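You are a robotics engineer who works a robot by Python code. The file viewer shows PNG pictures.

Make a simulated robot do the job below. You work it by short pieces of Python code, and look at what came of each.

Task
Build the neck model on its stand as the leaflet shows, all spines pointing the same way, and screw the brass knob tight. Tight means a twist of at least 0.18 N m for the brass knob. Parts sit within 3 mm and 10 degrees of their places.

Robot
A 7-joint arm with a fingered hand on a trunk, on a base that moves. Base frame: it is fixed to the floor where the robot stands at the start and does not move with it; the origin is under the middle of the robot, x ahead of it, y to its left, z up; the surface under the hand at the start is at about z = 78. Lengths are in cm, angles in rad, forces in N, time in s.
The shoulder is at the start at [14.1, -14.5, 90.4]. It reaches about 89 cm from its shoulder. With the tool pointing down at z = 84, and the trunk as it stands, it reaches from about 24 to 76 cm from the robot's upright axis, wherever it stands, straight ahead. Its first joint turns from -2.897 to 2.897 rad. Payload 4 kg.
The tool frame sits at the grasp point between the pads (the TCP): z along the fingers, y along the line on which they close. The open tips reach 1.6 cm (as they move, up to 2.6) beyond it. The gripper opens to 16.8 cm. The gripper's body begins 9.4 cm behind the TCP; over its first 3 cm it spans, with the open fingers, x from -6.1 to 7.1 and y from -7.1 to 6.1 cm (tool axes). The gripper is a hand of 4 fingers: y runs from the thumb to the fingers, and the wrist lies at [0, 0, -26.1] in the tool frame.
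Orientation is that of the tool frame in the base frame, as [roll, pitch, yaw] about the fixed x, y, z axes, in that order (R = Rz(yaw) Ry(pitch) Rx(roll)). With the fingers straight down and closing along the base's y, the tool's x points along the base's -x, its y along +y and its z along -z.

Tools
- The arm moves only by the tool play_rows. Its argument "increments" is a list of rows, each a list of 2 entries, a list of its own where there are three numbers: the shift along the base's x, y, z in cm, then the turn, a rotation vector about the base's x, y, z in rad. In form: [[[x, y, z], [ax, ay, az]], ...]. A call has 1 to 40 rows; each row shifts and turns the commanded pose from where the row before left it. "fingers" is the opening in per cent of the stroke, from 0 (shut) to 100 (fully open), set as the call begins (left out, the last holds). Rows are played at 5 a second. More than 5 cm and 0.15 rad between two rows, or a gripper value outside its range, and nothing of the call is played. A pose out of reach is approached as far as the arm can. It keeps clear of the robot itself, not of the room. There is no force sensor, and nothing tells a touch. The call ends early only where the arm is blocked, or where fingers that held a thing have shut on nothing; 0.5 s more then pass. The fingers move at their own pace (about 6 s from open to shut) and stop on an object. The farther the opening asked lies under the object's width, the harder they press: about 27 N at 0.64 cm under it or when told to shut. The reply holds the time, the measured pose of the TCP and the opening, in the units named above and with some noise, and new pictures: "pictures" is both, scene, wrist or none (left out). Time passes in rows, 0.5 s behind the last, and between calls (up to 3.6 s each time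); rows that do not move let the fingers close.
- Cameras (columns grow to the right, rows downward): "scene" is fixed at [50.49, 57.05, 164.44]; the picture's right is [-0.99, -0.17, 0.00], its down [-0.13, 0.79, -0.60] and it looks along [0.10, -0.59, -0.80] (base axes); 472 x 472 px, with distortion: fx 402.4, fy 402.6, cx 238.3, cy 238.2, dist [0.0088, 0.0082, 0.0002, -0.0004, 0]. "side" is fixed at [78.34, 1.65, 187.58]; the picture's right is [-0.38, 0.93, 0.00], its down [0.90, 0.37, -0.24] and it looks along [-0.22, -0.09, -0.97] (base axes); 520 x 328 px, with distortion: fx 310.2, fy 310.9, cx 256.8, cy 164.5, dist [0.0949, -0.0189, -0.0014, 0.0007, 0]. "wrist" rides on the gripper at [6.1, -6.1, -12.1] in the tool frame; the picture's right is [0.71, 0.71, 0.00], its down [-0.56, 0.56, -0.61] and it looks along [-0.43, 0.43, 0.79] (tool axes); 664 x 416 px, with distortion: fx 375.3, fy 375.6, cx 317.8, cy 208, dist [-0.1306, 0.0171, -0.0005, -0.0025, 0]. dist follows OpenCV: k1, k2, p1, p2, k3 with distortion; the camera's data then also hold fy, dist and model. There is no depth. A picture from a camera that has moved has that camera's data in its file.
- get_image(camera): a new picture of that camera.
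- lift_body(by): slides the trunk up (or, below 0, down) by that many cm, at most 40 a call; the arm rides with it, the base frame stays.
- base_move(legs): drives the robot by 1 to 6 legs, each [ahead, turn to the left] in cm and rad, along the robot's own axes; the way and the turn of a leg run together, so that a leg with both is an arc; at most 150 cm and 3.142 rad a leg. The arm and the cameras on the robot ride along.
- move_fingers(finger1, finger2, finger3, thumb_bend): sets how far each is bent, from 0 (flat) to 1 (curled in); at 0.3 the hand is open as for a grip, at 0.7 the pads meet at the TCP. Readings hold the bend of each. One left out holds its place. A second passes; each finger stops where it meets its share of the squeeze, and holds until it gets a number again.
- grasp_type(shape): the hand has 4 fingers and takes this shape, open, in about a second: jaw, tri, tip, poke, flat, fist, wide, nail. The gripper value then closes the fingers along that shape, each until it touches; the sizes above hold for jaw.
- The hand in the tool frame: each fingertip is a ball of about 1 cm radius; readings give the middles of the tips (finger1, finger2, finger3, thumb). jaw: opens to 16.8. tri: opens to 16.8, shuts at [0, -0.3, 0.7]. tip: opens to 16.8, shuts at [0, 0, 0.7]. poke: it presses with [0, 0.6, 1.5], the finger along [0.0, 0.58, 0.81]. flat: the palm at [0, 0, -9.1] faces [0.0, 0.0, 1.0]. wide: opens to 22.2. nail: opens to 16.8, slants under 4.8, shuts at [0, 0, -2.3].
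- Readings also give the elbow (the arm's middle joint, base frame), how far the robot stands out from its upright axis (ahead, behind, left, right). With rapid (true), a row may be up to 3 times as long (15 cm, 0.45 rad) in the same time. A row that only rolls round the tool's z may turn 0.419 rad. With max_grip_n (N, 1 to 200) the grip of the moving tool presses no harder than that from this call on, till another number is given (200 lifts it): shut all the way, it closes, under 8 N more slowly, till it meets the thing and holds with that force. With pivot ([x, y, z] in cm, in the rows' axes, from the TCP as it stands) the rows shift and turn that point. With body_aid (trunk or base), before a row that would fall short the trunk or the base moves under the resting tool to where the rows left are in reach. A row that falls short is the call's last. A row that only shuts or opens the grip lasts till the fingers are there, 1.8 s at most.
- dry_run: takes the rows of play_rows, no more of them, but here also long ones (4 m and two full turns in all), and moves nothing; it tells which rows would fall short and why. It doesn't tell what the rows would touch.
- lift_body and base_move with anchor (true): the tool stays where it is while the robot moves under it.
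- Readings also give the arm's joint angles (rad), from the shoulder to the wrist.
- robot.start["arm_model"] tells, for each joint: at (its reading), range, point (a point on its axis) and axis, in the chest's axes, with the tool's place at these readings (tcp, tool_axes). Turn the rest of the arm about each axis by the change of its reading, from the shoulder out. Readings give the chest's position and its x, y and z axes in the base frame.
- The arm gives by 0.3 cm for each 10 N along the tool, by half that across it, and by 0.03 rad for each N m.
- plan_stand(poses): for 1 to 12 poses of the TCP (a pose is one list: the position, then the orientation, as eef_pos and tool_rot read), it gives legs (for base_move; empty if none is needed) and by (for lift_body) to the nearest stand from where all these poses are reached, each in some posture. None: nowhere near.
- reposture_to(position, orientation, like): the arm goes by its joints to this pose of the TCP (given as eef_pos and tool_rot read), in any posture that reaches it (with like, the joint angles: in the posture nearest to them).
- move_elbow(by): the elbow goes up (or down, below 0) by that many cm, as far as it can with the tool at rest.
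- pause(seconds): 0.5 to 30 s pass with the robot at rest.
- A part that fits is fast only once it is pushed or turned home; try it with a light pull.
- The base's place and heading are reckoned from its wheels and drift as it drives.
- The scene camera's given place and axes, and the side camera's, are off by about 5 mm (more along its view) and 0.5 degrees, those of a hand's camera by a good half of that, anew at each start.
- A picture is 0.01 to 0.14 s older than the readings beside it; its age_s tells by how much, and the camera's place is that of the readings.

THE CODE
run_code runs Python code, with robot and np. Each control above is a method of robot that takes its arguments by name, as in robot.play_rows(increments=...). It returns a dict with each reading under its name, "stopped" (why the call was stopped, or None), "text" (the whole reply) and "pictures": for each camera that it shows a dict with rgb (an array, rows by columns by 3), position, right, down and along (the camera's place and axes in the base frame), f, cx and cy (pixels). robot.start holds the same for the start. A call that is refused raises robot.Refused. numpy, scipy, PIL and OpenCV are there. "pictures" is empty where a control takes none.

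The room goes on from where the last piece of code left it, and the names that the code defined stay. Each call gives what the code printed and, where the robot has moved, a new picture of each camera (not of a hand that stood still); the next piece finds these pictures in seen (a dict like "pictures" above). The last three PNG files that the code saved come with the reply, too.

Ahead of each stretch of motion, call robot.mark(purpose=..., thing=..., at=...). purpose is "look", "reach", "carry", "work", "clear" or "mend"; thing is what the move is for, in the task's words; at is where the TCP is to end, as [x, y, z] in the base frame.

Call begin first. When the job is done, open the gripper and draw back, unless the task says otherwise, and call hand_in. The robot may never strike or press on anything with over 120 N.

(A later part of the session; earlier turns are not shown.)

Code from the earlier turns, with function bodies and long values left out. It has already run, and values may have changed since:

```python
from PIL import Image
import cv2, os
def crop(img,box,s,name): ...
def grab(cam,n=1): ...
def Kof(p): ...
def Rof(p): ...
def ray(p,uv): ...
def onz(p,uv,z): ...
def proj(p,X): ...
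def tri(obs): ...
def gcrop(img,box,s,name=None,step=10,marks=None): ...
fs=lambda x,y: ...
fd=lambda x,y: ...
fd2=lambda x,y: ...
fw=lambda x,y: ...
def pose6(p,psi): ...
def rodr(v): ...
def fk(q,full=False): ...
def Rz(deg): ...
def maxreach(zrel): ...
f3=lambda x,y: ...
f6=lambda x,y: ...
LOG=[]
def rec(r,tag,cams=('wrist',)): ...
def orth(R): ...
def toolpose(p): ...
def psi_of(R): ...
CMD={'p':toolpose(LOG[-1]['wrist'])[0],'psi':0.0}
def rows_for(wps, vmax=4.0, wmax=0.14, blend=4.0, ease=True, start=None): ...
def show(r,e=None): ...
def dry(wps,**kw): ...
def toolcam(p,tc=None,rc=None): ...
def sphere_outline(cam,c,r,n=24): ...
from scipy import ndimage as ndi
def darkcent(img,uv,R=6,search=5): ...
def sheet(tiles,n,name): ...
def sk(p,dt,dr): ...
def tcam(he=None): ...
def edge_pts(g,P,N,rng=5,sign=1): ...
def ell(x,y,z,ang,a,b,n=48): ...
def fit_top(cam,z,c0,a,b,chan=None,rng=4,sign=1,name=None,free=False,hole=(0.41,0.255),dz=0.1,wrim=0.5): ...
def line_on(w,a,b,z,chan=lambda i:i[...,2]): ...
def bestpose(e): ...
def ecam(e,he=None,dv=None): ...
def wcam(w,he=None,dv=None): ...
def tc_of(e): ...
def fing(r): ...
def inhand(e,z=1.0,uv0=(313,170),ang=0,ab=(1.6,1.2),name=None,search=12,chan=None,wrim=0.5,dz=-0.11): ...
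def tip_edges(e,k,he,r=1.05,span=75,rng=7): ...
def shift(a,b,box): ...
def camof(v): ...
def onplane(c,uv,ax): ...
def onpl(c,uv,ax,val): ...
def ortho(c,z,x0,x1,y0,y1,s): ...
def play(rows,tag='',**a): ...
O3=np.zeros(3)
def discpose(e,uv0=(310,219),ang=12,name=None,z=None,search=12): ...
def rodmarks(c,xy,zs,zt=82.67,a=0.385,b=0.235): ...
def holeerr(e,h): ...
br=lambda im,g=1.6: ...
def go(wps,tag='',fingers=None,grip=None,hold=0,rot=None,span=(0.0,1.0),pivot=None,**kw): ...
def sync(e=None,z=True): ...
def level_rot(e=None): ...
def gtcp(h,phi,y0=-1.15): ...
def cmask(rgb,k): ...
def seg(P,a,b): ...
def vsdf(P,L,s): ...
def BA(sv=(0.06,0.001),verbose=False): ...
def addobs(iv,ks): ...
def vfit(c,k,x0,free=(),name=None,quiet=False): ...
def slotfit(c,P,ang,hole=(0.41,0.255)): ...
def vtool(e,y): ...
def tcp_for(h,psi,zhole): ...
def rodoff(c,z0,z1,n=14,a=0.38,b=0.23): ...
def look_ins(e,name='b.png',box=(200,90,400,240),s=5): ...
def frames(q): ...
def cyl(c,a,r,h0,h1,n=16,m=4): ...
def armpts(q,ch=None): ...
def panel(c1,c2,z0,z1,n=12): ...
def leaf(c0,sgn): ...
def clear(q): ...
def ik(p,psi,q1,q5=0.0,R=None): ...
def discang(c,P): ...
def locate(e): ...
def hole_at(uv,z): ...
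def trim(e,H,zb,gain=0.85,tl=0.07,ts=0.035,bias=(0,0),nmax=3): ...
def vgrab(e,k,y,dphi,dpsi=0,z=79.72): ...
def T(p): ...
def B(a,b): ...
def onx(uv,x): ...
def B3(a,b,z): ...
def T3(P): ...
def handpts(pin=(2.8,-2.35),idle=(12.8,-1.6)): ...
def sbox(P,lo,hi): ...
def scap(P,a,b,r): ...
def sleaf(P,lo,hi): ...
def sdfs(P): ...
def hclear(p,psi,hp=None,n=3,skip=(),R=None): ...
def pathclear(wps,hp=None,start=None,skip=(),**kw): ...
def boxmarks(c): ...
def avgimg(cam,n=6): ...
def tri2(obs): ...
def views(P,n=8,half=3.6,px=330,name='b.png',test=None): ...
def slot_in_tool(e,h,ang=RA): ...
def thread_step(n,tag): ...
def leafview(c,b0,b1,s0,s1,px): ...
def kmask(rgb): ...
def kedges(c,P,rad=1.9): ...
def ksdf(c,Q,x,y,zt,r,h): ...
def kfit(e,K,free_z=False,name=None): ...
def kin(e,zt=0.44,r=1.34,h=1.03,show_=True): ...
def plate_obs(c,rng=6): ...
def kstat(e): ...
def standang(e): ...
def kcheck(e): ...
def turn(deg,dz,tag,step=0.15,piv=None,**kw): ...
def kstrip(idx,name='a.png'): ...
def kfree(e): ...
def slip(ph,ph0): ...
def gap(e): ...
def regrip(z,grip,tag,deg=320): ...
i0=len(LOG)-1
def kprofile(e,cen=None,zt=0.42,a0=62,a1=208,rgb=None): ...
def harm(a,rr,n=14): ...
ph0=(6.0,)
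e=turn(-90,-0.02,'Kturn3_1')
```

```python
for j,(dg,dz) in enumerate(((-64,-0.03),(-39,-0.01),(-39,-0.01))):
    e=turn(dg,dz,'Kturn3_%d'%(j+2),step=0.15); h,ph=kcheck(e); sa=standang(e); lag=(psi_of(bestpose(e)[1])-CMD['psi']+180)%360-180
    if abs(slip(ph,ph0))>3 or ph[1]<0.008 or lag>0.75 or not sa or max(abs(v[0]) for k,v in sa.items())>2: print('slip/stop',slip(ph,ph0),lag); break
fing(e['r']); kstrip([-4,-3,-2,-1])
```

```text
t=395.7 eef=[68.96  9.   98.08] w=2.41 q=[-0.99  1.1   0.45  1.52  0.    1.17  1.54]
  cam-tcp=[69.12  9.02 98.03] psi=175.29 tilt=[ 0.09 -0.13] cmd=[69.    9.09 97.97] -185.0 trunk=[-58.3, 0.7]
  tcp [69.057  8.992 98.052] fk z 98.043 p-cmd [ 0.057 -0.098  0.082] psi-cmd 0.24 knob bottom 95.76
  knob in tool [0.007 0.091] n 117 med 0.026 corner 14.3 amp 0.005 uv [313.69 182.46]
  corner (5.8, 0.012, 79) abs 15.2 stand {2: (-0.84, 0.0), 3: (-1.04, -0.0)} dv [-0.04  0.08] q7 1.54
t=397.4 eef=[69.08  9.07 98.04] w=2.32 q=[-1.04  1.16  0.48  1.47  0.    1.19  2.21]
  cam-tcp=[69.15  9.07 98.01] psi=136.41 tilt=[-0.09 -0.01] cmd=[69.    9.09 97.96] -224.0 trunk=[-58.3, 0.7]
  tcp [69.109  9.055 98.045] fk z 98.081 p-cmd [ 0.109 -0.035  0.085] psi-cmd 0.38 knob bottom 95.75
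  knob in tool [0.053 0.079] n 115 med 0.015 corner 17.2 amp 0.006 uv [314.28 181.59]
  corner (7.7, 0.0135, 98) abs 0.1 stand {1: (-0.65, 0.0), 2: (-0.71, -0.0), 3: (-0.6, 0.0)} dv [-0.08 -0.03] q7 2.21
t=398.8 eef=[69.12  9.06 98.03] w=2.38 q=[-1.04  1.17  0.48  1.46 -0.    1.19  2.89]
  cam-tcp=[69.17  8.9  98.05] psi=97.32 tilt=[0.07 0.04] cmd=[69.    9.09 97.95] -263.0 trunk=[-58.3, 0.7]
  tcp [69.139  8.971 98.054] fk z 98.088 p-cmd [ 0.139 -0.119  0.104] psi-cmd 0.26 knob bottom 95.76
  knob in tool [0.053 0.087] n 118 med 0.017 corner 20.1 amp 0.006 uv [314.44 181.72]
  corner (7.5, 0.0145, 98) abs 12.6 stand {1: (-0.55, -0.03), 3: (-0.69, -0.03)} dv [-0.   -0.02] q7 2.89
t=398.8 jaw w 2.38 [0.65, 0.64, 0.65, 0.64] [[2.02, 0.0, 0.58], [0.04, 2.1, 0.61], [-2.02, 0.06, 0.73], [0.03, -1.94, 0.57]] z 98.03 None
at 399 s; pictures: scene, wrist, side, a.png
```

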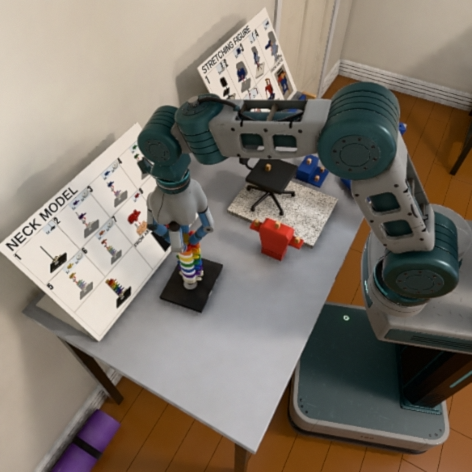

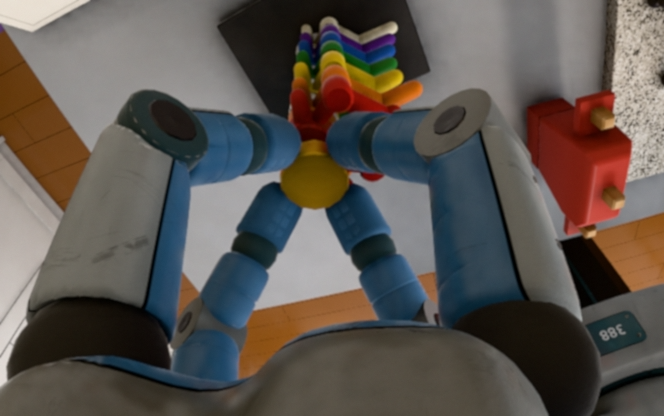

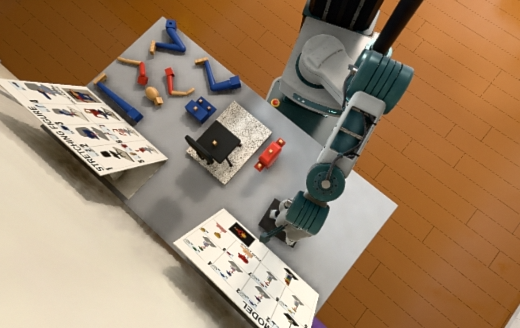

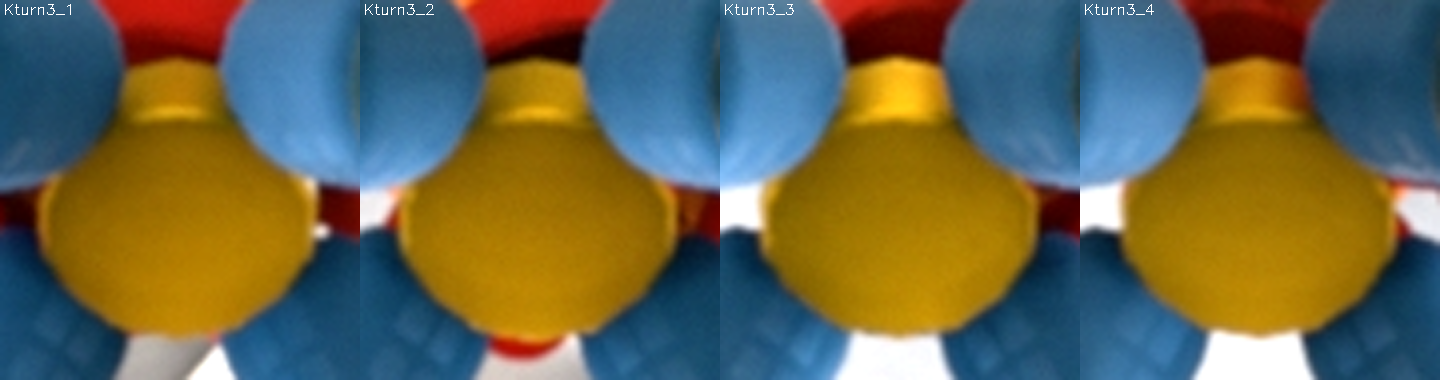

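```python
print(np.array(gap(e)).tolist())
e=regrip(98.0,10,'4',deg=309); h,ph0=kcheck(e); i0=len(LOG)-1
def run(segs,tag,lim=2.2):
    global e,ph
    for j,(dg,dz) in enumerate(segs):
        e=turn(dg,dz,'%s_%d'%(tag,j),step=0.15); h,ph=kcheck(e); sa=standang(e); lag=(psi_of(bestpose(e)[1])-CMD['psi']+180)%360-180
        if abs(slip(ph,ph0))>3 or ph[1]<0.008 or lag>0.8 or not sa or max(abs(v[0]) for k,v in sa.items())>lim: print('slip/stop',slip(ph,ph0),lag); return False
    return True
ok=run(((-39,-0.2),(-39,-0.01),(-39,-0.01),(-39,-0.01),(-39,-0.01),(-39,-0.01),(-39,-0.01),(-36,-0.01)),'Kturn4')
fing(e['r']); kstrip([i0,-3,-2,-1])
```

```text
[[139.8, 127.32, 12.48], [139.07, 128.29, 10.79]]
t=400.3 eef=[69.07  9.01 98.1 ] w=3.67 q=[-1.04  1.18  0.48  1.47 -0.    1.19  2.89]
  cam-tcp=[68.94  8.9  97.93] psi=97.52 tilt=[-0.03  0.12] cmd=[69.    9.09 98.  ] -263.0 trunk=[-58.3, 0.7]
knob [69.083  8.923 97.75   1.335  1.03 ] n 188 med 0.021 tool [-0.02  -0.056  0.292]
  tcp [69.031  8.896 98.042] psi-cmd 0.44 corner (6.5, 0.0102, 94) abs 13.8
[[139.17, 127.8, 11.38], [139.58, 129.35, 10.22]]
t=403.6 eef=[69.05  8.96 97.99] w=3.64 q=[-0.75  0.81  0.33  1.69  0.    1.12 -2.45]
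  cam-tcp=[69.01  8.94 97.85] psi=46.87 tilt=[-0.17  0.03] cmd=[69.    9.09 98.  ] 46.0 trunk=[-58.3, 0.7]
knob [68.999  8.927 97.75   1.335  1.03 ] n 176 med 0.041 tool [0.061 0.031 0.204]
  tcp [69.064  8.95  97.954] psi-cmd 0.85 corner (6.6, 0.0117, 98) abs 14.5
[[140.36, 134.21, 6.15], [139.68, 134.27, 5.41]]
t=405.0 eef=[69.08  8.93 97.97] w=2.28 q=[-0.75  0.81  0.33  1.69  0.    1.12 -2.44]
  cam-tcp=[69.11  8.84 97.95] psi=46.69 tilt=[-0.12  0.01] cmd=[69.    9.09 98.  ] 46.0 trunk=[-58.3, 0.7]
t=405.0 jaw w 2.28 [0.65, 0.65, 0.65, 0.65] [[2.15, -0.05, 0.59], [-0.09, 2.09, 0.67], [-1.98, 0.02, 0.6], [0.07, -2.03, 0.68]] z 97.97 None
  tcp [69.129  8.904 97.997] fk z 98.071 p-cmd [ 0.129 -0.186 -0.003] psi-cmd 0.71 knob bottom 95.71
  knob in tool [-0.025  0.166] n 103 med 0.014 corner 19.4 amp 0.005 uv [314.47 184.03]
  corner (7.4, 0.0132, 98) abs 13.6 stand {0: (2.36, 0.16), 2: (-0.83, 0.0)} dv [ 0.03 -0.01] q7 -2.44
t=406.6 eef=[69.16  8.99 98.07] w=2.29 q=[-0.78  0.86  0.35  1.67  0.    1.12 -1.77]
  cam-tcp=[69.17  8.83 97.84] psi=7.38 tilt=[ 0.09 -0.04] cmd=[69.    9.09 97.8 ] 7.0 trunk=[-58.3, 0.7]
  tcp [69.164  8.891 97.957] fk z 97.958 p-cmd [ 0.164 -0.199  0.157] psi-cmd 0.33 knob bottom 95.67
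  knob in tool [-0.031  0.18 ] n 103 med 0.018 corner 21.9 amp 0.003 uv [314.6  184.34]
  corner (7.4, 0.0117, 98) abs 25.6 stand {0: (-0.77, 0.03), 1: (-0.2, -0.0), 2: (-0.69, -0.16)} dv [-0.02 -0.12] q7 -1.77
t=407.9 eef=[69.06  8.97 97.93] w=2.29 q=[-0.85  0.94  0.38  1.63 -0.01  1.14 -1.1 ]
  cam-tcp=[69.05  8.85 97.96] psi=-31.77 tilt=[0.03 0.07] cmd=[69.    9.09 97.79] -32.0 trunk=[-58.3, 0.7]
  tcp [69.055  8.904 97.958] fk z 97.989 p-cmd [ 0.055 -0.186  0.168] psi-cmd 0.21 knob bottom 95.67
  knob in tool [-0.039  0.157] n 103 med 0.021 corner 16.4 amp 0.007 uv [314.06 184.11]
  corner (7.0, 0.0137, 98) abs 12.6 stand {1: (-0.65, 0.01), 3: (-0.54, 0.01)} dv [-0.01 -0.04] q7 -1.10
t=409.4 eef=[69.02  8.99 97.92] w=2.29 q=[-0.88  0.97  0.4   1.6   0.01  1.14 -0.44]
  cam-tcp=[68.93  9.03 98.06] psi=-70.62 tilt=[-0.17 -0.27] cmd=[69.    9.09 97.78] -71.0 trunk=[-58.3, 0.7]
  tcp [68.999  8.996 97.971] fk z 97.929 p-cmd [-0.001 -0.094  0.191] psi-cmd 0.43 knob bottom 95.68
  knob in tool [-0.042  0.151] n 124 med 0.019 corner 15.2 amp 0.004 uv [313.88 184.05]
  corner (7.5, 0.0129, 98) abs 24.8 stand {1: (-0.57, -0.01), 3: (-0.74, -0.01)} dv [-0.1  -0.07] q7 -0.44
t=411.1 eef=[69.01  8.94 97.9 ] w=2.3 q=[-0.95  1.05  0.43  1.56  0.01  1.16  0.23]
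  cam-tcp=[69.12  9.11 97.83] psi=-109.81 tilt=[ 0.06 -0.24] cmd=[69.    9.09 97.77] -110.0 trunk=[-58.3, 0.7]
  tcp [69.065  9.007 97.881] fk z 97.915 p-cmd [ 0.065 -0.083  0.111] psi-cmd 0.22 knob bottom 95.59
  knob in tool [-0.071  0.179] n 122 med 0.031 corner 16.0 amp 0.007 uv [313.88 184.89]
  corner (8.4, 0.0174, 83) abs 10.4 stand {0: (-0.93, 0.15), 2: (-0.76, -0.1), 3: (-0.88, -0.0)} dv [-0.01 -0.07] q7 0.23
t=412.4 eef=[69.02  8.98 97.89] w=2.29 q=[-0.96  1.08  0.44  1.54  0.01  1.16  0.91]
  cam-tcp=[69.07  9.02 97.85] psi=-148.55 tilt=[-0.16 -0.22] cmd=[69.    9.09 97.76] -149.0 trunk=[-58.3, 0.7]
  tcp [69.053  8.956 97.859] fk z 97.840 p-cmd [ 0.053 -0.134  0.099] psi-cmd 0.31 knob bottom 95.57
  knob in tool [-0.048  0.165] n 122 med 0.030 corner 12.2 amp 0.028 uv [314.04 184.35]
  corner (6.7, 0.0094, 72) abs 24.6 stand {0: (-3.27, 0.15), 2: (-1.03, 0.0)} dv [-0.09  0.02] q7 0.91
slip/stop -0.6999999999999993 0.31160639381192823
t=412.4 jaw w 2.29 [0.65, 0.64, 0.65, 0.65] [[2.15, -0.05, 0.59], [-0.03, 2.11, 0.69], [-2.04, 0.09, 0.63], [0.07, -2.03, 0.68]] z 97.89 None
at 412 s; pictures: scene, wrist, side, a.png
```

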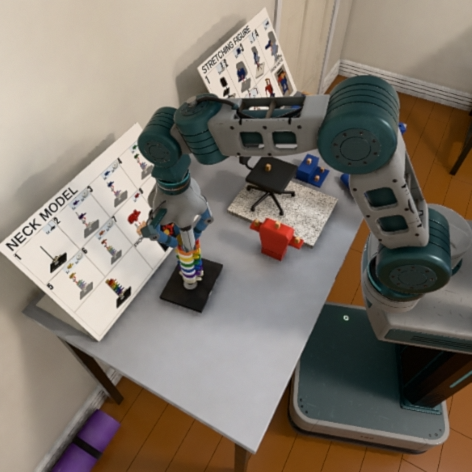

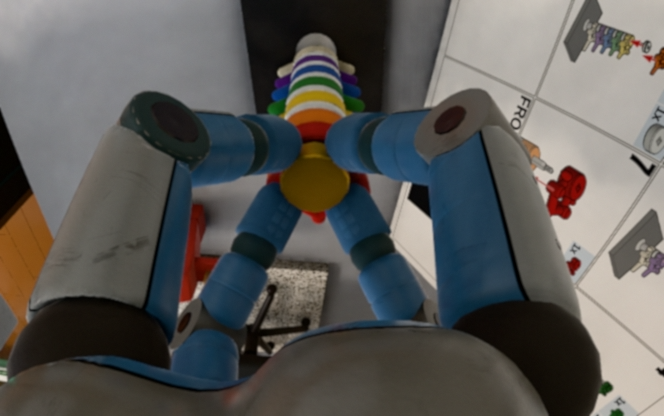

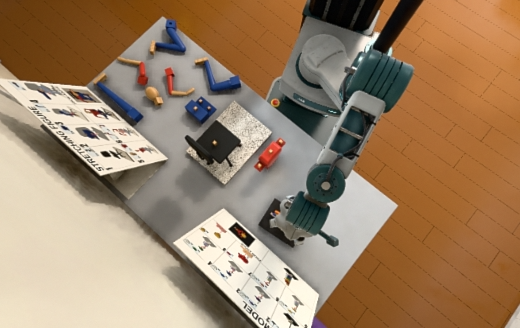

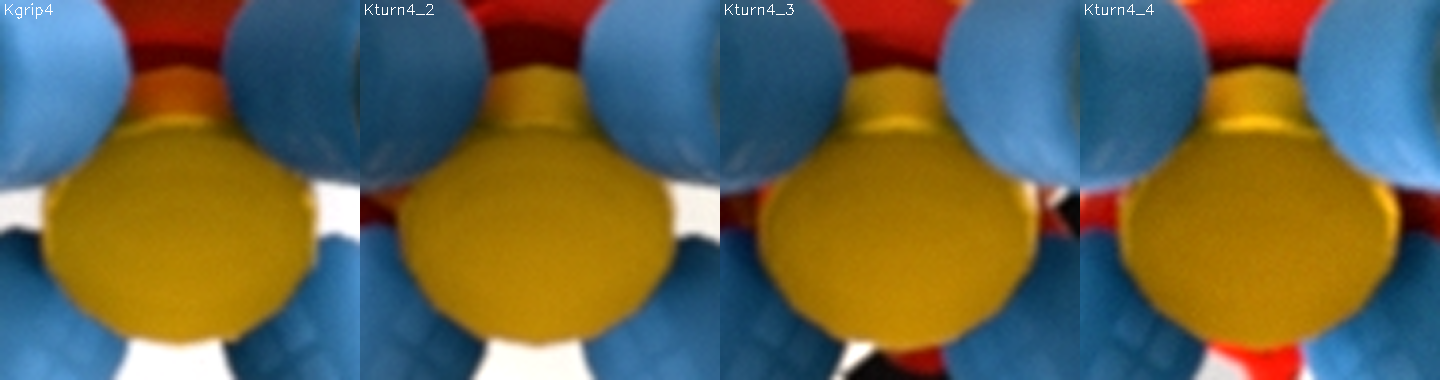

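```python
_sa=standang
def standang(e):
    o=_sa(e); return {k:v for k,v in o.items() if k!=0 or len(o)==1}
ok=run(((-39,-0.05),(-39,-0.01),(-36,-0.01)),'Kturn4b')
fing(e['r']); kstrip([i0,-3,-2,-1]); print(np.array(gap(e)).tolist())
```

```text
t=413.8 eef=[69.04  9.09 97.87] w=2.3 q=[-1.    1.12  0.46  1.51  0.    1.17  1.58]
  cam-tcp=[69.04  8.99 97.82] psi=172.47 tilt=[ 0.12 -0.17] cmd=[69.    9.09 97.71] -188.0 trunk=[-58.3, 0.7]
  tcp [69.057  9.017 97.881] fk z 97.951 p-cmd [ 0.057 -0.073  0.171] psi-cmd 0.54 knob bottom 95.59
  knob in tool [-0.067  0.189] n 122 med 0.031 corner 25.2 amp 0.002 uv [314.12 184.98]
  corner (6.2, 0.0076, 73) abs 12.1 stand {2: (-0.83, -0.0), 3: (-0.93, -0.0)} dv [-0.01  0.08] q7 1.58
slip/stop -1.1999999999999993 0.5448138861576126
t=413.8 jaw w 2.3 [0.65, 0.65, 0.65, 0.65] [[2.15, -0.05, 0.59], [-0.03, 2.11, 0.69], [-2.04, 0.09, 0.63], [0.07, -2.03, 0.68]] z 97.87 None
[[142.15, 137.07, 5.07], [141.26, 134.57, 6.68]]
at 414 s; pictures: scene, wrist, side, a.png
```

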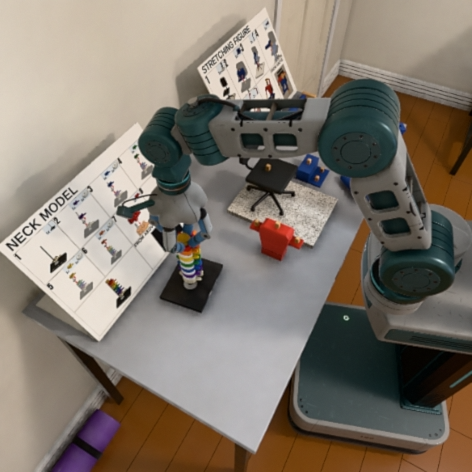

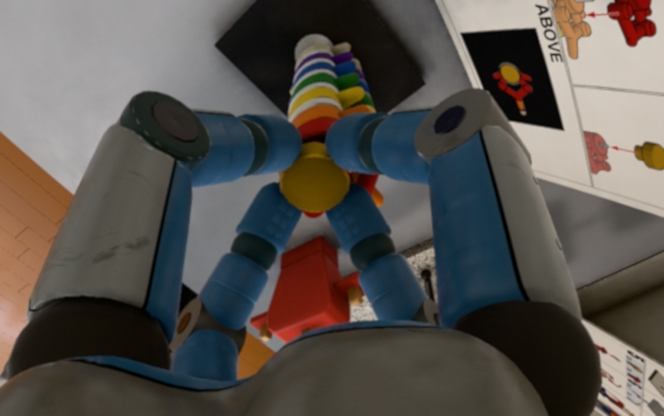

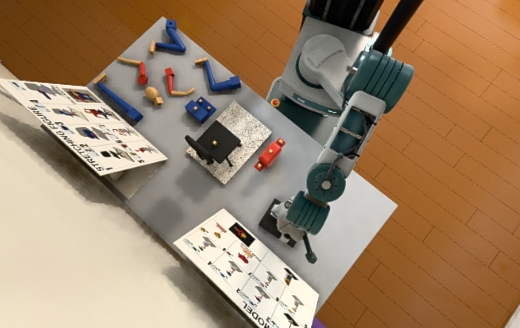

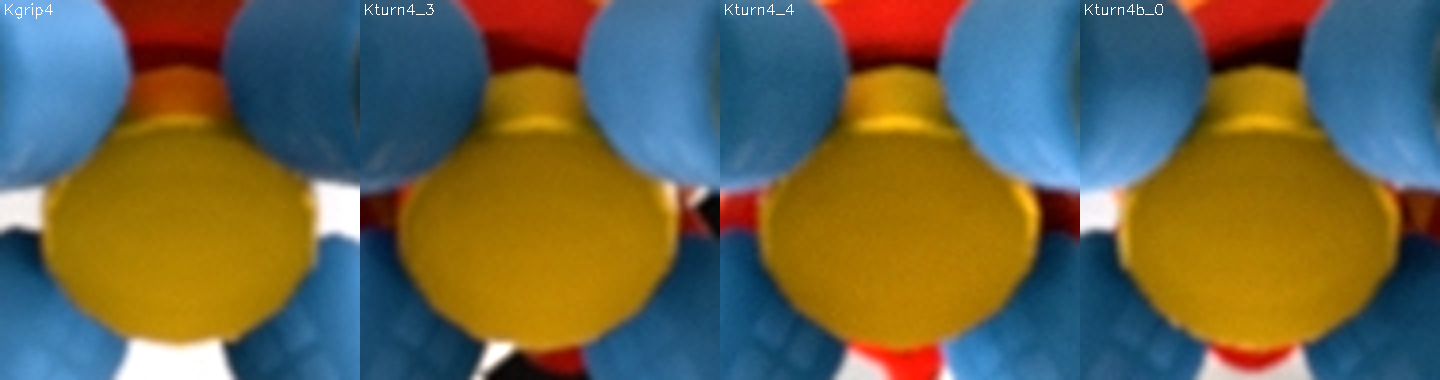

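```python
ok=run(((-39,-0.01),(-36,-0.01)),'Kturn4c')
fing(e['r']); kstrip([i0,-3,-2,-1]); print(np.array(gap(e)).tolist())
```

```text
t=415.8 eef=[69.08  9.08 97.87] w=2.3 q=[-1.02  1.14  0.47  1.5   0.    1.18  2.26]
  cam-tcp=[69.15  8.96 97.86] psi=133.41 tilt=[ 0.1  -0.14] cmd=[69.    9.09 97.7 ] -227.0 trunk=[-58.3, 0.7]
  tcp [69.114  8.99  97.898] fk z 97.958 p-cmd [ 0.114 -0.1    0.198] psi-cmd 0.40 knob bottom 95.61
  knob in tool [-0.04   0.161] n 120 med 0.025 corner 21.4 amp 0.003 uv [314.1  184.17]
  corner (7.5, 0.0118, 98) abs 23.0 stand {1: (-0.86, 0.01), 2: (-1.03, 0.0), 3: (-0.81, 0.01)} dv [-0.04  0.02] q7 2.26
t=417.8 eef=[69.16  9.07 97.87] w=2.3 q=[-1.06  1.19  0.5   1.45  0.    1.19  2.89]
  cam-tcp=[69.3   8.93 97.87] psi=97.15 tilt=[ 0.12 -0.19] cmd=[69.    9.09 97.69] -263.0 trunk=[-58.3, 0.7]
  tcp [69.206  8.992 97.885] fk z 97.917 p-cmd [ 0.206 -0.098  0.195] psi-cmd 0.08 knob bottom 95.60
  knob in tool [-0.051  0.174] n 122 med 0.029 corner 19.8 amp 0.004 uv [314.13 184.53]
  corner (7.7, 0.0136, 98) abs 12.2 stand {1: (-0.69, -0.02), 3: (-0.73, -0.02)} dv [-0.01 -0.05] q7 2.89
t=417.8 jaw w 2.3 [0.65, 0.65, 0.65, 0.65] [[2.15, -0.05, 0.59], [0.04, 2.19, 0.53], [-2.04, 0.09, 0.63], [0.07, -2.03, 0.68]] z 97.87 None
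[[142.01, 130.34, 11.67], [141.22, 131.23, 9.99]]
at 418 s; pictures: scene, wrist, side, a.png
```

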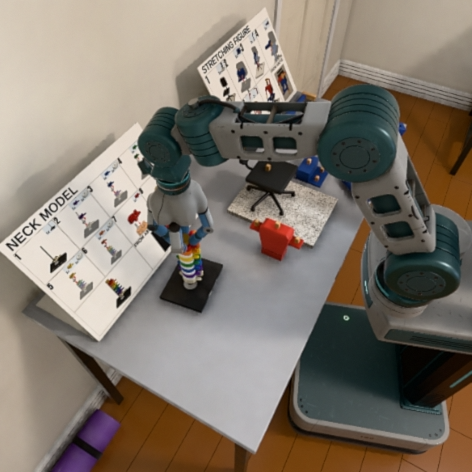

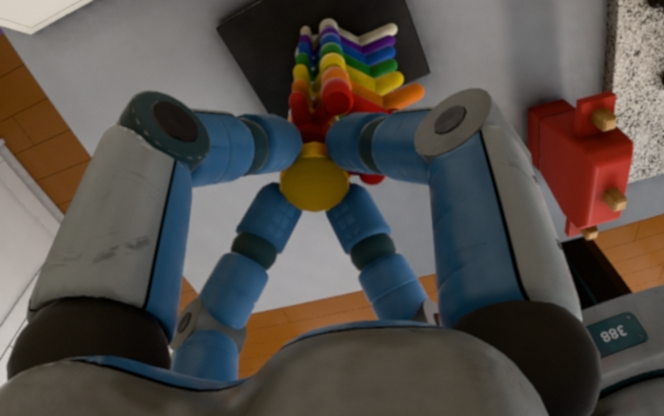

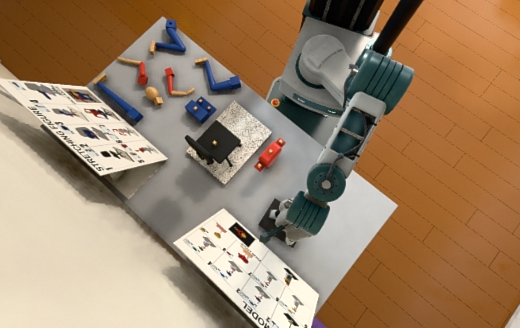

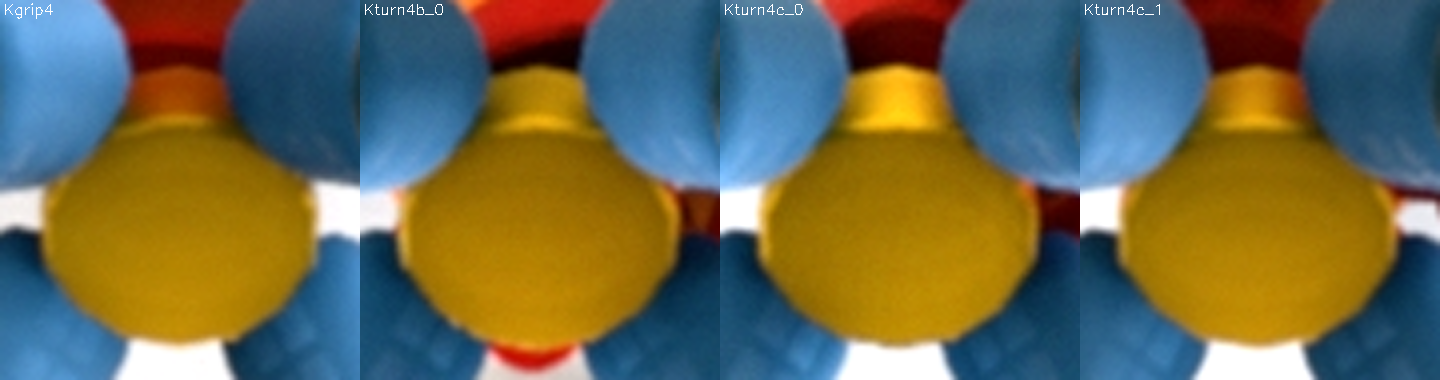

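```python
e=regrip(97.93,11,'5',deg=309); h,ph0=kcheck(e); i0=len(LOG)-1
def run(segs,tag,lim=2.0):
    global e,ph
    for j,(dg,dz) in enumerate(segs):
        e=turn(dg,dz,'%s_%d'%(tag,j),step=0.15); h,ph=kcheck(e); sa=standang(e); lag=(psi_of(bestpose(e)[1])-CMD['psi']+180)%360-180
        if abs(slip(ph,ph0))>3 or ph[1]<0.006 or lag>0.8 or not sa or max(abs(v[0]) for k,v in sa.items())>lim: print('slip/stop',slip(ph,ph0),lag); return False
    return True
ok=run(((-39,-0.25),(-39,-0.01),(-39,-0.01),(-39,-0.01),(-39,-0.01),(-39,-0.01),(-39,-0.01),(-36,-0.01)),'Kturn5')
fing(e['r']); kstrip([i0,-3,-2,-1])
```

```text
t=418.9 eef=[69.07  9.03 97.95] w=3.76 q=[-1.06  1.18  0.49  1.45  0.01  1.2   2.88]
  cam-tcp=[69.23  9.   97.94] psi=97.47 tilt=[ 0.02 -0.05] cmd=[69.    9.09 97.93] -263.0 trunk=[-58.3, 0.7]
knob [69.155  8.984 97.75   1.335  1.03 ] n 185 med 0.025 tool [-0.022  0.002  0.244]
  tcp [69.159  8.962 97.994] psi-cmd 0.43 corner (6.8, 0.013, 93) abs 13.5
[[140.93, 130.21, 10.72], [140.99, 132.62, 8.36]]
t=422.2 eef=[69.08  8.83 98.18] w=3.76 q=[-0.73  0.78  0.32  1.7  -0.    1.12 -2.44]
  cam-tcp=[69.04  8.83 98.09] psi=46.62 tilt=[-0.18  0.04] cmd=[69.    9.09 97.93] 46.0 trunk=[-58.3, 0.7]
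knob [69.064  8.904 97.75   1.335  1.03 ] n 180 med 0.036 tool [-0.026  0.053  0.384]
  tcp [69.085  8.848 98.134] psi-cmd 0.64 corner (7.1, 0.0105, 98) abs 13.8
[[139.89, 135.48, 4.41], [139.93, 135.79, 4.15]]
t=423.5 eef=[69.09  8.85 98.16] w=2.26 q=[-0.73  0.78  0.32  1.7  -0.    1.12 -2.43]
  cam-tcp=[69.12  8.88 98.01] psi=46.37 tilt=[-0.17  0.12] cmd=[69.    9.09 97.93] 46.0 trunk=[-58.3, 0.7]
t=423.5 jaw w 2.26 [0.65, 0.65, 0.65, 0.65] [[2.09, -0.01, 0.6], [0.06, 2.07, 0.68], [-2.06, -0.05, 0.68], [0.02, -2.02, 0.66]] z 98.16 None
  tcp [69.107  8.879 98.101] fk z 98.135 p-cmd [ 0.107 -0.211  0.171] psi-cmd 0.29 knob bottom 95.81
  knob in tool [0.04 0.01] n 97 med 0.016 corner 16.5 amp 0.010 uv [312.82 180.78]
  corner (7.0, 0.0153, 98) abs 13.6 stand {2: (-0.9, -0.0)} dv [-0.02  0.  ] q7 -2.43
t=424.9 eef=[69.08  8.84 98.13] w=2.21 q=[-0.8   0.88  0.36  1.65 -0.    1.13 -1.78]
  cam-tcp=[69.17  8.93 98.1 ] psi=7.49 tilt=[-0.18  0.05] cmd=[69.    9.09 97.68] 7.0 trunk=[-58.3, 0.7]
  tcp [69.124  8.882 98.09 ] fk z 98.040 p-cmd [ 0.124 -0.208  0.41 ] psi-cmd 0.49 knob bottom 95.80
  knob in tool [0.04 0.02] n 95 med 0.020 corner 16.3 amp 0.007 uv [313.   180.92]
  corner (6.7, 0.0132, 98) abs 0.8 stand {1: (-0.41, -0.0), 2: (-0.82, -0.15)} dv [-0.02 -0.09] q7 -1.78
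t=426.2 eef=[69.02  8.96 97.97] w=2.21 q=[-0.84  0.92  0.37  1.64  0.    1.13 -1.1 ]
  cam-tcp=[69.03  8.99 97.99] psi=-31.65 tilt=[ 0.15 -0.07] cmd=[69.    9.09 97.67] -32.0 trunk=[-58.3, 0.7]
  tcp [69.037  8.967 97.958] fk z 97.916 p-cmd [ 0.037 -0.123  0.288] psi-cmd 0.33 knob bottom 95.67
  knob in tool [0.033 0.01 ] n 98 med 0.016 corner 15.7 amp 0.007 uv [312.69 180.87]
  corner (6.8, 0.0168, 98) abs 13.0 stand {1: (-0.81, -0.01), 3: (-0.74, -0.01)} dv [-0.01 -0.05] q7 -1.10
t=427.6 eef=[69.    8.97 97.96] w=2.21 q=[-0.9   1.    0.4   1.59  0.    1.15 -0.44]
  cam-tcp=[68.97  9.03 97.93] psi=-70.62 tilt=[ 0.12 -0.04] cmd=[69.    9.09 97.66] -71.0 trunk=[-58.3, 0.7]
  tcp [69.025  8.994 98.   ] fk z 98.110 p-cmd [ 0.025 -0.096  0.34 ] psi-cmd 0.34 knob bottom 95.71
  knob in tool [0.017 0.028] n 118 med 0.020 corner 14.1 amp 0.011 uv [312.74 181.38]
  corner (6.4, 0.0142, 98) abs 0.1 stand {1: (-0.44, -0.02), 3: (-0.64, -0.02)} dv [-0.09 -0.02] q7 -0.44
t=429.1 eef=[69.    8.99 97.96] w=2.19 q=[-0.92  1.03  0.41  1.57  0.    1.15  0.24]
  cam-tcp=[69.    8.99 98.02] psi=-109.50 tilt=[ 0.14 -0.16] cmd=[69.    9.09 97.65] -110.0 trunk=[-58.3, 0.7]
  tcp [69.023  8.966 98.008] fk z 98.042 p-cmd [ 0.023 -0.124  0.358] psi-cmd 0.48 knob bottom 95.72
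  knob in tool [0.007 0.043] n 114 med 0.029 corner 15.1 amp 0.011 uv [312.82 181.75]
  corner (7.4, 0.0167, 81) abs 11.7 stand {2: (-0.87, -0.01), 3: (-0.8, 0.0)} dv [0. 0.] q7 0.24
t=430.6 eef=[69.01  9.01 97.95] w=2.16 q=[-0.99  1.11  0.45  1.52  0.    1.17  0.9 ]
  cam-tcp=[69.08  9.05 98.03] psi=-148.47 tilt=[ 0.33 -0.16] cmd=[69.    9.09 97.64] -149.0 trunk=[-58.3, 0.7]
  tcp [69.059  9.012 98.009] fk z 98.043 p-cmd [ 0.059 -0.078  0.369] psi-cmd 0.56 knob bottom 95.72
  knob in tool [0.02  0.035] n 114 med 0.025 corner 20.1 amp 0.015 uv [312.9  181.43]
  corner (6.9, 0.0117, 74) abs 24.7 stand {2: (-0.82, 0.0)} dv [-0.04  0.01] q7 0.90
t=432.1 eef=[69.03  9.01 97.94] w=2.16 q=[-1.    1.12  0.46  1.51  0.    1.17  1.59]
  cam-tcp=[69.08  9.03 97.89] psi=172.44 tilt=[ 0.2  -0.03] cmd=[69.    9.09 97.63] -188.0 trunk=[-58.3, 0.7]
  tcp [69.063  9.022 97.927] fk z 97.951 p-cmd [ 0.063 -0.068  0.297] psi-cmd 0.40 knob bottom 95.64
  knob in tool [0.009 0.049] n 114 med 0.027 corner 15.7 amp 0.008 uv [312.97 181.81]
  corner (6.4, 0.0103, 78) abs 11.7 stand {2: (-0.56, -0.0), 3: (-0.65, 0.0)} dv [-0.01  0.01] q7 1.59
t=433.6 eef=[69.05  9.   97.92] w=2.22 q=[-1.01  1.13  0.47  1.49  0.    1.18  2.27]
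  cam-tcp=[69.19  8.97 97.87] psi=133.37 tilt=[0.07 0.04] cmd=[69.    9.09 97.62] -227.0 trunk=[-58.3, 0.7]
  tcp [69.123  8.976 97.919] fk z 97.969 p-cmd [ 0.123 -0.114  0.299] psi-cmd 0.30 knob bottom 95.63
  knob in tool [0.039 0.038] n 114 med 0.019 corner 16.9 amp 0.008 uv [313.29 181.2 ]
  corner (7.5, 0.014, 98) abs 22.9 stand {1: (-0.64, -0.01), 2: (-1.03, -0.0), 3: (-0.6, -0.01)} dv [-0.06  0.  ] q7 2.27
t=435.1 eef=[69.06  8.98 97.92] w=2.17 q=[-1.06  1.2   0.5   1.45 -0.01  1.19  2.89]
  cam-tcp=[69.17  8.92 97.94] psi=97.52 tilt=[0.21 0.18] cmd=[69.    9.09 97.61] -263.0 trunk=[-58.3, 0.7]
  tcp [69.131  8.958 97.926] fk z 97.918 p-cmd [ 0.131 -0.132  0.316] psi-cmd 0.50 knob bottom 95.64
  knob in tool [0.027 0.038] n 111 med 0.023 corner 15.8 amp 0.009 uv [313.08 181.38]
  corner (6.9, 0.0149, 98) abs 13.5 stand {1: (-0.56, -0.04), 3: (-0.66, -0.04)} dv [ 0.06 -0.06] q7 2.89
t=435.1 jaw w 2.17 [0.65, 0.65, 0.65, 0.65] [[1.98, -0.01, 0.59], [0.06, 1.99, 0.75], [-2.08, 0.07, 0.68], [0.02, -2.02, 0.66]] z 97.92 None
at 435 s; pictures: scene, wrist, side, a.png
```

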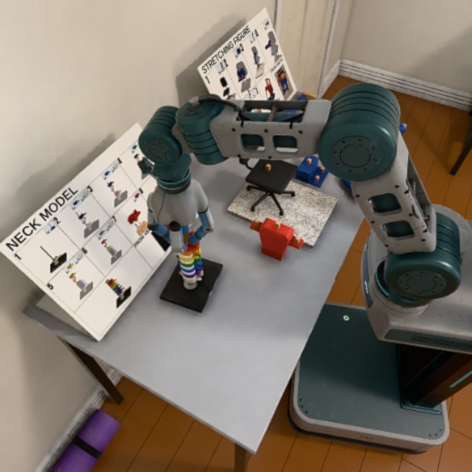

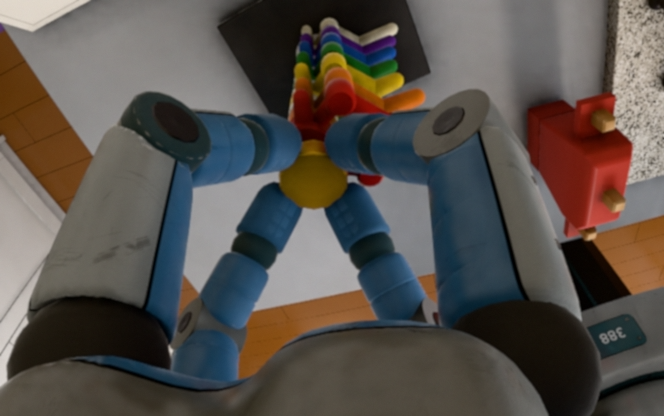

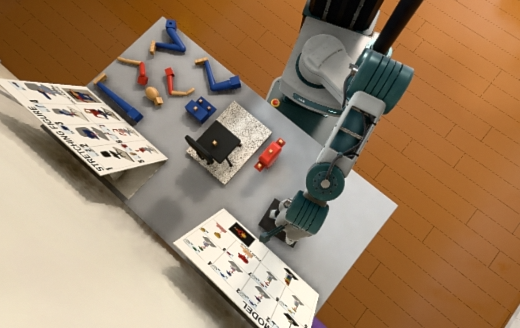

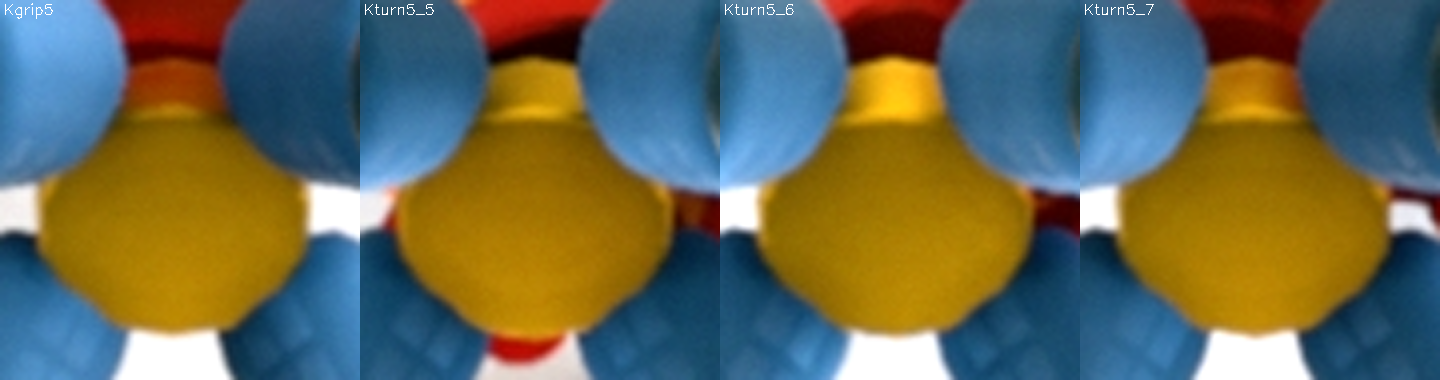

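```python
ids=[i for i,x in enumerate(LOG) if x['tag'] in('Kturn3','Kturn3_4','Kturn4c_1','Kturn5_7')]
for i in ids: print(LOG[i]['tag'],np.array(gap(LOG[i])).tolist())
Image.fromarray(np.vstack([np.hstack([cv2.resize(br(LOG[i]['wrist']['rgb'],1.5)[10:215,270:435],None,fx=3.5,fy=3.5,interpolation=cv2.INTER_CUBIC) for i in ii]) for ii in(ids[:2],ids[2:])])).save('a.png')
gcrop(br(avgimg('scene',4),1.4),(165,205,215,295),12,'b.png',step=10)
```

```text
Kturn3 [[141.33, 127.49, 13.84], [140.62, 128.23, 12.39]]
Kturn3_4 [[139.8, 127.32, 12.48], [139.07, 128.29, 10.79]]
Kturn4c_1 [[142.01, 130.34, 11.67], [141.22, 131.23, 9.99]]
Kturn5_7 [[139.48, 128.51, 10.96], [139.05, 129.61, 9.44]]
at 435 s; pictures: a.png, b.png
```

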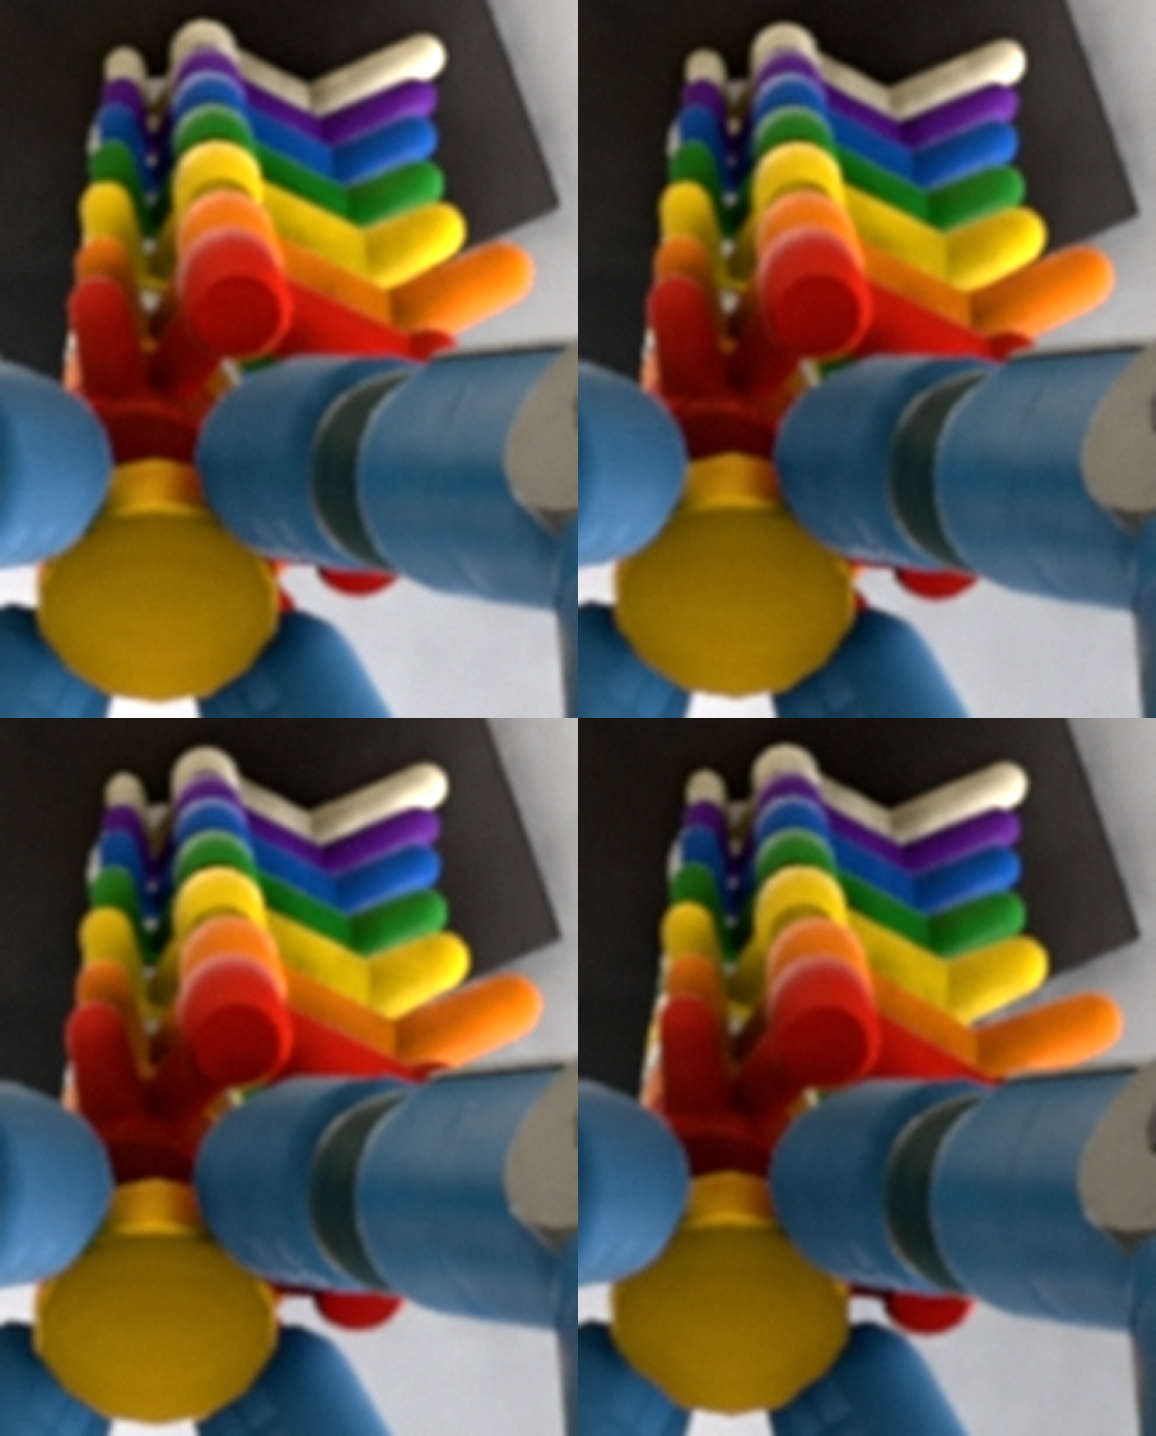

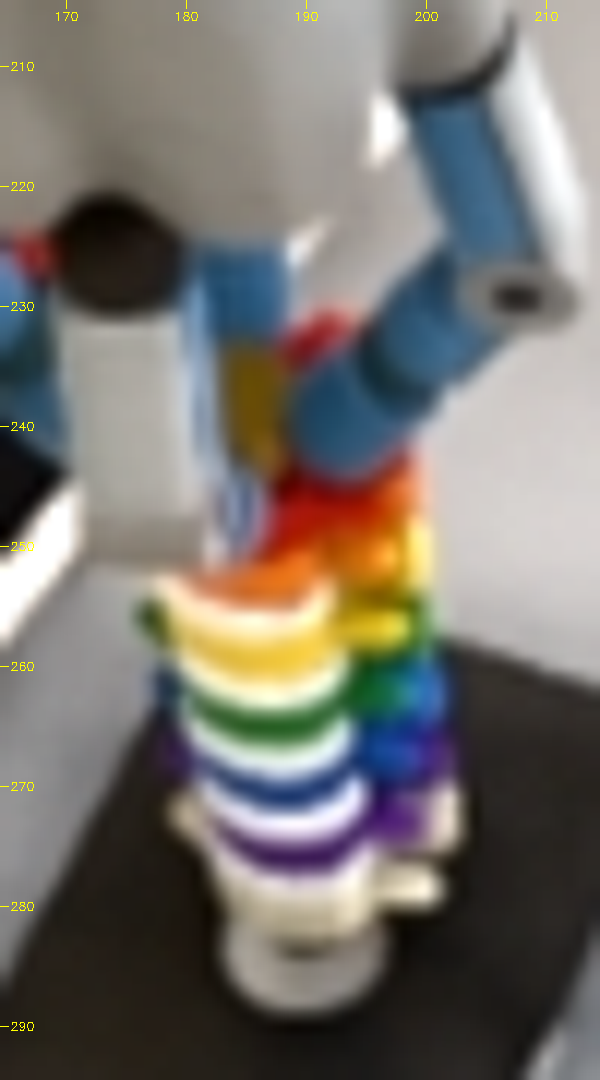

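```python
e=regrip(97.8,14,'6',deg=309); h,ph0=kcheck(e); i0=len(LOG)-1
dz0=float(np.clip(bestpose(e)[0][2]-CMD['p'][2]-0.38,-0.45,0)); print(dz0)
ok=run(((-13,dz0),(-39,-0.01),(-39,-0.01),(-39,-0.01),(-39,-0.01),(-39,-0.01),(-39,-0.01),(-39,-0.01),(-15,0)),'Kturn6')
fing(e['r']); kstrip([i0,-3,-2,-1])
```

```text
t=436.4 eef=[69.15  9.02 98.08] w=3.6 q=[-1.06  1.2   0.49  1.45 -0.01  1.19  2.88]
  cam-tcp=[69.1   9.02 97.93] psi=97.65 tilt=[0.25 0.12] cmd=[69.    9.09 97.8 ] -263.0 trunk=[-58.3, 0.7]
knob [69.154  8.909 97.75   1.335  1.03 ] n 188 med 0.024 tool [0.079 0.    0.255]
  tcp [69.142  8.987 98.006] psi-cmd 0.61 corner (5.2, 0.0104, 90) abs 15.3
[[139.63, 128.77, 10.86], [139.21, 129.51, 9.7]]
t=439.7 eef=[69.06  9.04 97.95] w=3.6 q=[-0.76  0.83  0.34  1.69 -0.01  1.12 -2.44]
  cam-tcp=[68.98  8.93 97.92] psi=46.61 tilt=[-0.17  0.16] cmd=[69.    9.09 97.8 ] 46.0 trunk=[-58.3, 0.7]
knob [69.054  8.885 97.75   1.335  1.03 ] n 181 med 0.040 tool [ 0.041 -0.069  0.195]
  tcp [69.033  8.961 97.946] psi-cmd 0.61 corner (5.2, 0.0104, 98) abs 15.7
[[139.55, 135.33, 4.22], [140.0, 136.07, 3.93]]
t=440.9 eef=[69.08  8.99 97.92] w=2.19 q=[-0.76  0.83  0.34  1.69 -0.    1.12 -2.44]
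  cam-tcp=[69.08  8.87 97.92] psi=46.22 tilt=[-0.13  0.22] cmd=[69.    9.09 97.8 ] 46.0 trunk=[-58.3, 0.7]
t=440.9 jaw w 2.19 [0.65, 0.65, 0.65, 0.65] [[1.93, 0.01, 0.69], [0.05, 2.12, 0.73], [-2.05, 0.02, 0.6], [-0.13, -2.01, 0.55]] z 97.92 None
  tcp [69.063  8.904 97.925] fk z 97.932 p-cmd [ 0.063 -0.186  0.125] psi-cmd 0.18 knob bottom 95.64
  knob in tool [-0.047  0.036] n 99 med 0.010 corner 14.8 amp 0.006 uv [311.76 182.44]
  corner (5.8, 0.0121, 98) abs 14.7 stand {2: (-0.72, 0.0)} dv [-0.01  0.  ] q7 -2.44
-0.2549890191469518
t=441.8 eef=[69.04  8.96 97.85] w=2.23 q=[-0.78  0.85  0.35  1.68 -0.    1.12 -2.22]
  cam-tcp=[69.04  8.89 97.87] psi=33.56 tilt=[0.09 0.15] cmd=[69.    9.09 97.55] 33.0 trunk=[-58.3, 0.7]
  tcp [69.055  8.921 97.852] fk z 97.831 p-cmd [ 0.055 -0.169  0.307] psi-cmd 0.60 knob bottom 95.56
  knob in tool [-0.071  0.06 ] n 100 med 0.013 corner 14.8 amp 0.006 uv [311.75 183.14]
  corner (5.2, 0.011, 98) abs 2.7 stand {2: (-0.64, -0.0)} dv [-0.07  0.01] q7 -2.22
t=443.2 eef=[69.03  8.99 97.84] w=2.27 q=[-0.81  0.89  0.36  1.66 -0.    1.12 -1.55]
  cam-tcp=[68.97  9.   97.92] psi=-5.50 tilt=[0.03 0.01] cmd=[69.    9.09 97.54] -6.0 trunk=[-58.3, 0.7]
  tcp [69.038  8.987 97.873] fk z 97.863 p-cmd [ 0.038 -0.103  0.338] psi-cmd 0.47 knob bottom 95.58
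  knob in tool [-0.075  0.074] n 100 med 0.025 corner 16.4 amp 0.002 uv [311.93 183.42]
  corner (4.5, 0.01, 98) abs 15.7 stand {1: (-0.74, -0.0)} dv [ 0.01 -0.15] q7 -1.55
t=444.5 eef=[69.09  9.05 97.79] w=2.27 q=[-0.88  0.98  0.4   1.6  -0.    1.15 -0.89]
  cam-tcp=[69.06  8.92 97.82] psi=-44.38 tilt=[-0.07  0.17] cmd=[69.    9.09 97.53] -45.0 trunk=[-58.3, 0.7]
  tcp [69.065  8.979 97.824] fk z 97.862 p-cmd [ 0.065 -0.111  0.299] psi-cmd 0.69 knob bottom 95.53
  knob in tool [-0.077  0.063] n 106 med 0.015 corner 14.5 amp 0.007 uv [311.7  183.29]
  corner (5.0, 0.0135, 98) abs 2.1 stand {1: (-0.72, -0.01), 3: (-0.68, -0.01)} dv [-0.   -0.02] q7 -0.89
t=445.8 eef=[69.11  9.06 97.77] w=2.27 q=[-0.91  1.01  0.41  1.58 -0.01  1.15 -0.22]
  cam-tcp=[68.99  9.05 97.96] psi=-83.14 tilt=[0.03 0.12] cmd=[69.    9.09 97.52] -84.0 trunk=[-58.3, 0.7]
  tcp [69.066  9.023 97.87 ] fk z 97.877 p-cmd [ 0.066 -0.067  0.355] psi-cmd 0.88 knob bottom 95.58
  knob in tool [-0.083  0.076] n 119 med 0.019 corner 22.9 amp 0.007 uv [311.83 183.57]
  corner (4.5, 0.0045, 98) abs 15.2 stand {1: (-0.8, -0.03), 3: (-0.91, -0.03)} dv [-0.13  0.  ] q7 -0.22
slip/stop -1.3000000000000007 0.8773486988702075
t=445.8 jaw w 2.27 [0.65, 0.65, 0.65, 0.64] [[1.93, 0.01, 0.69], [0.01, 1.97, 0.6], [-2.05, 0.02, 0.6], [-0.13, -2.01, 0.55]] z 97.77 None
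at 446 s; pictures: scene, wrist, side, a.png
```

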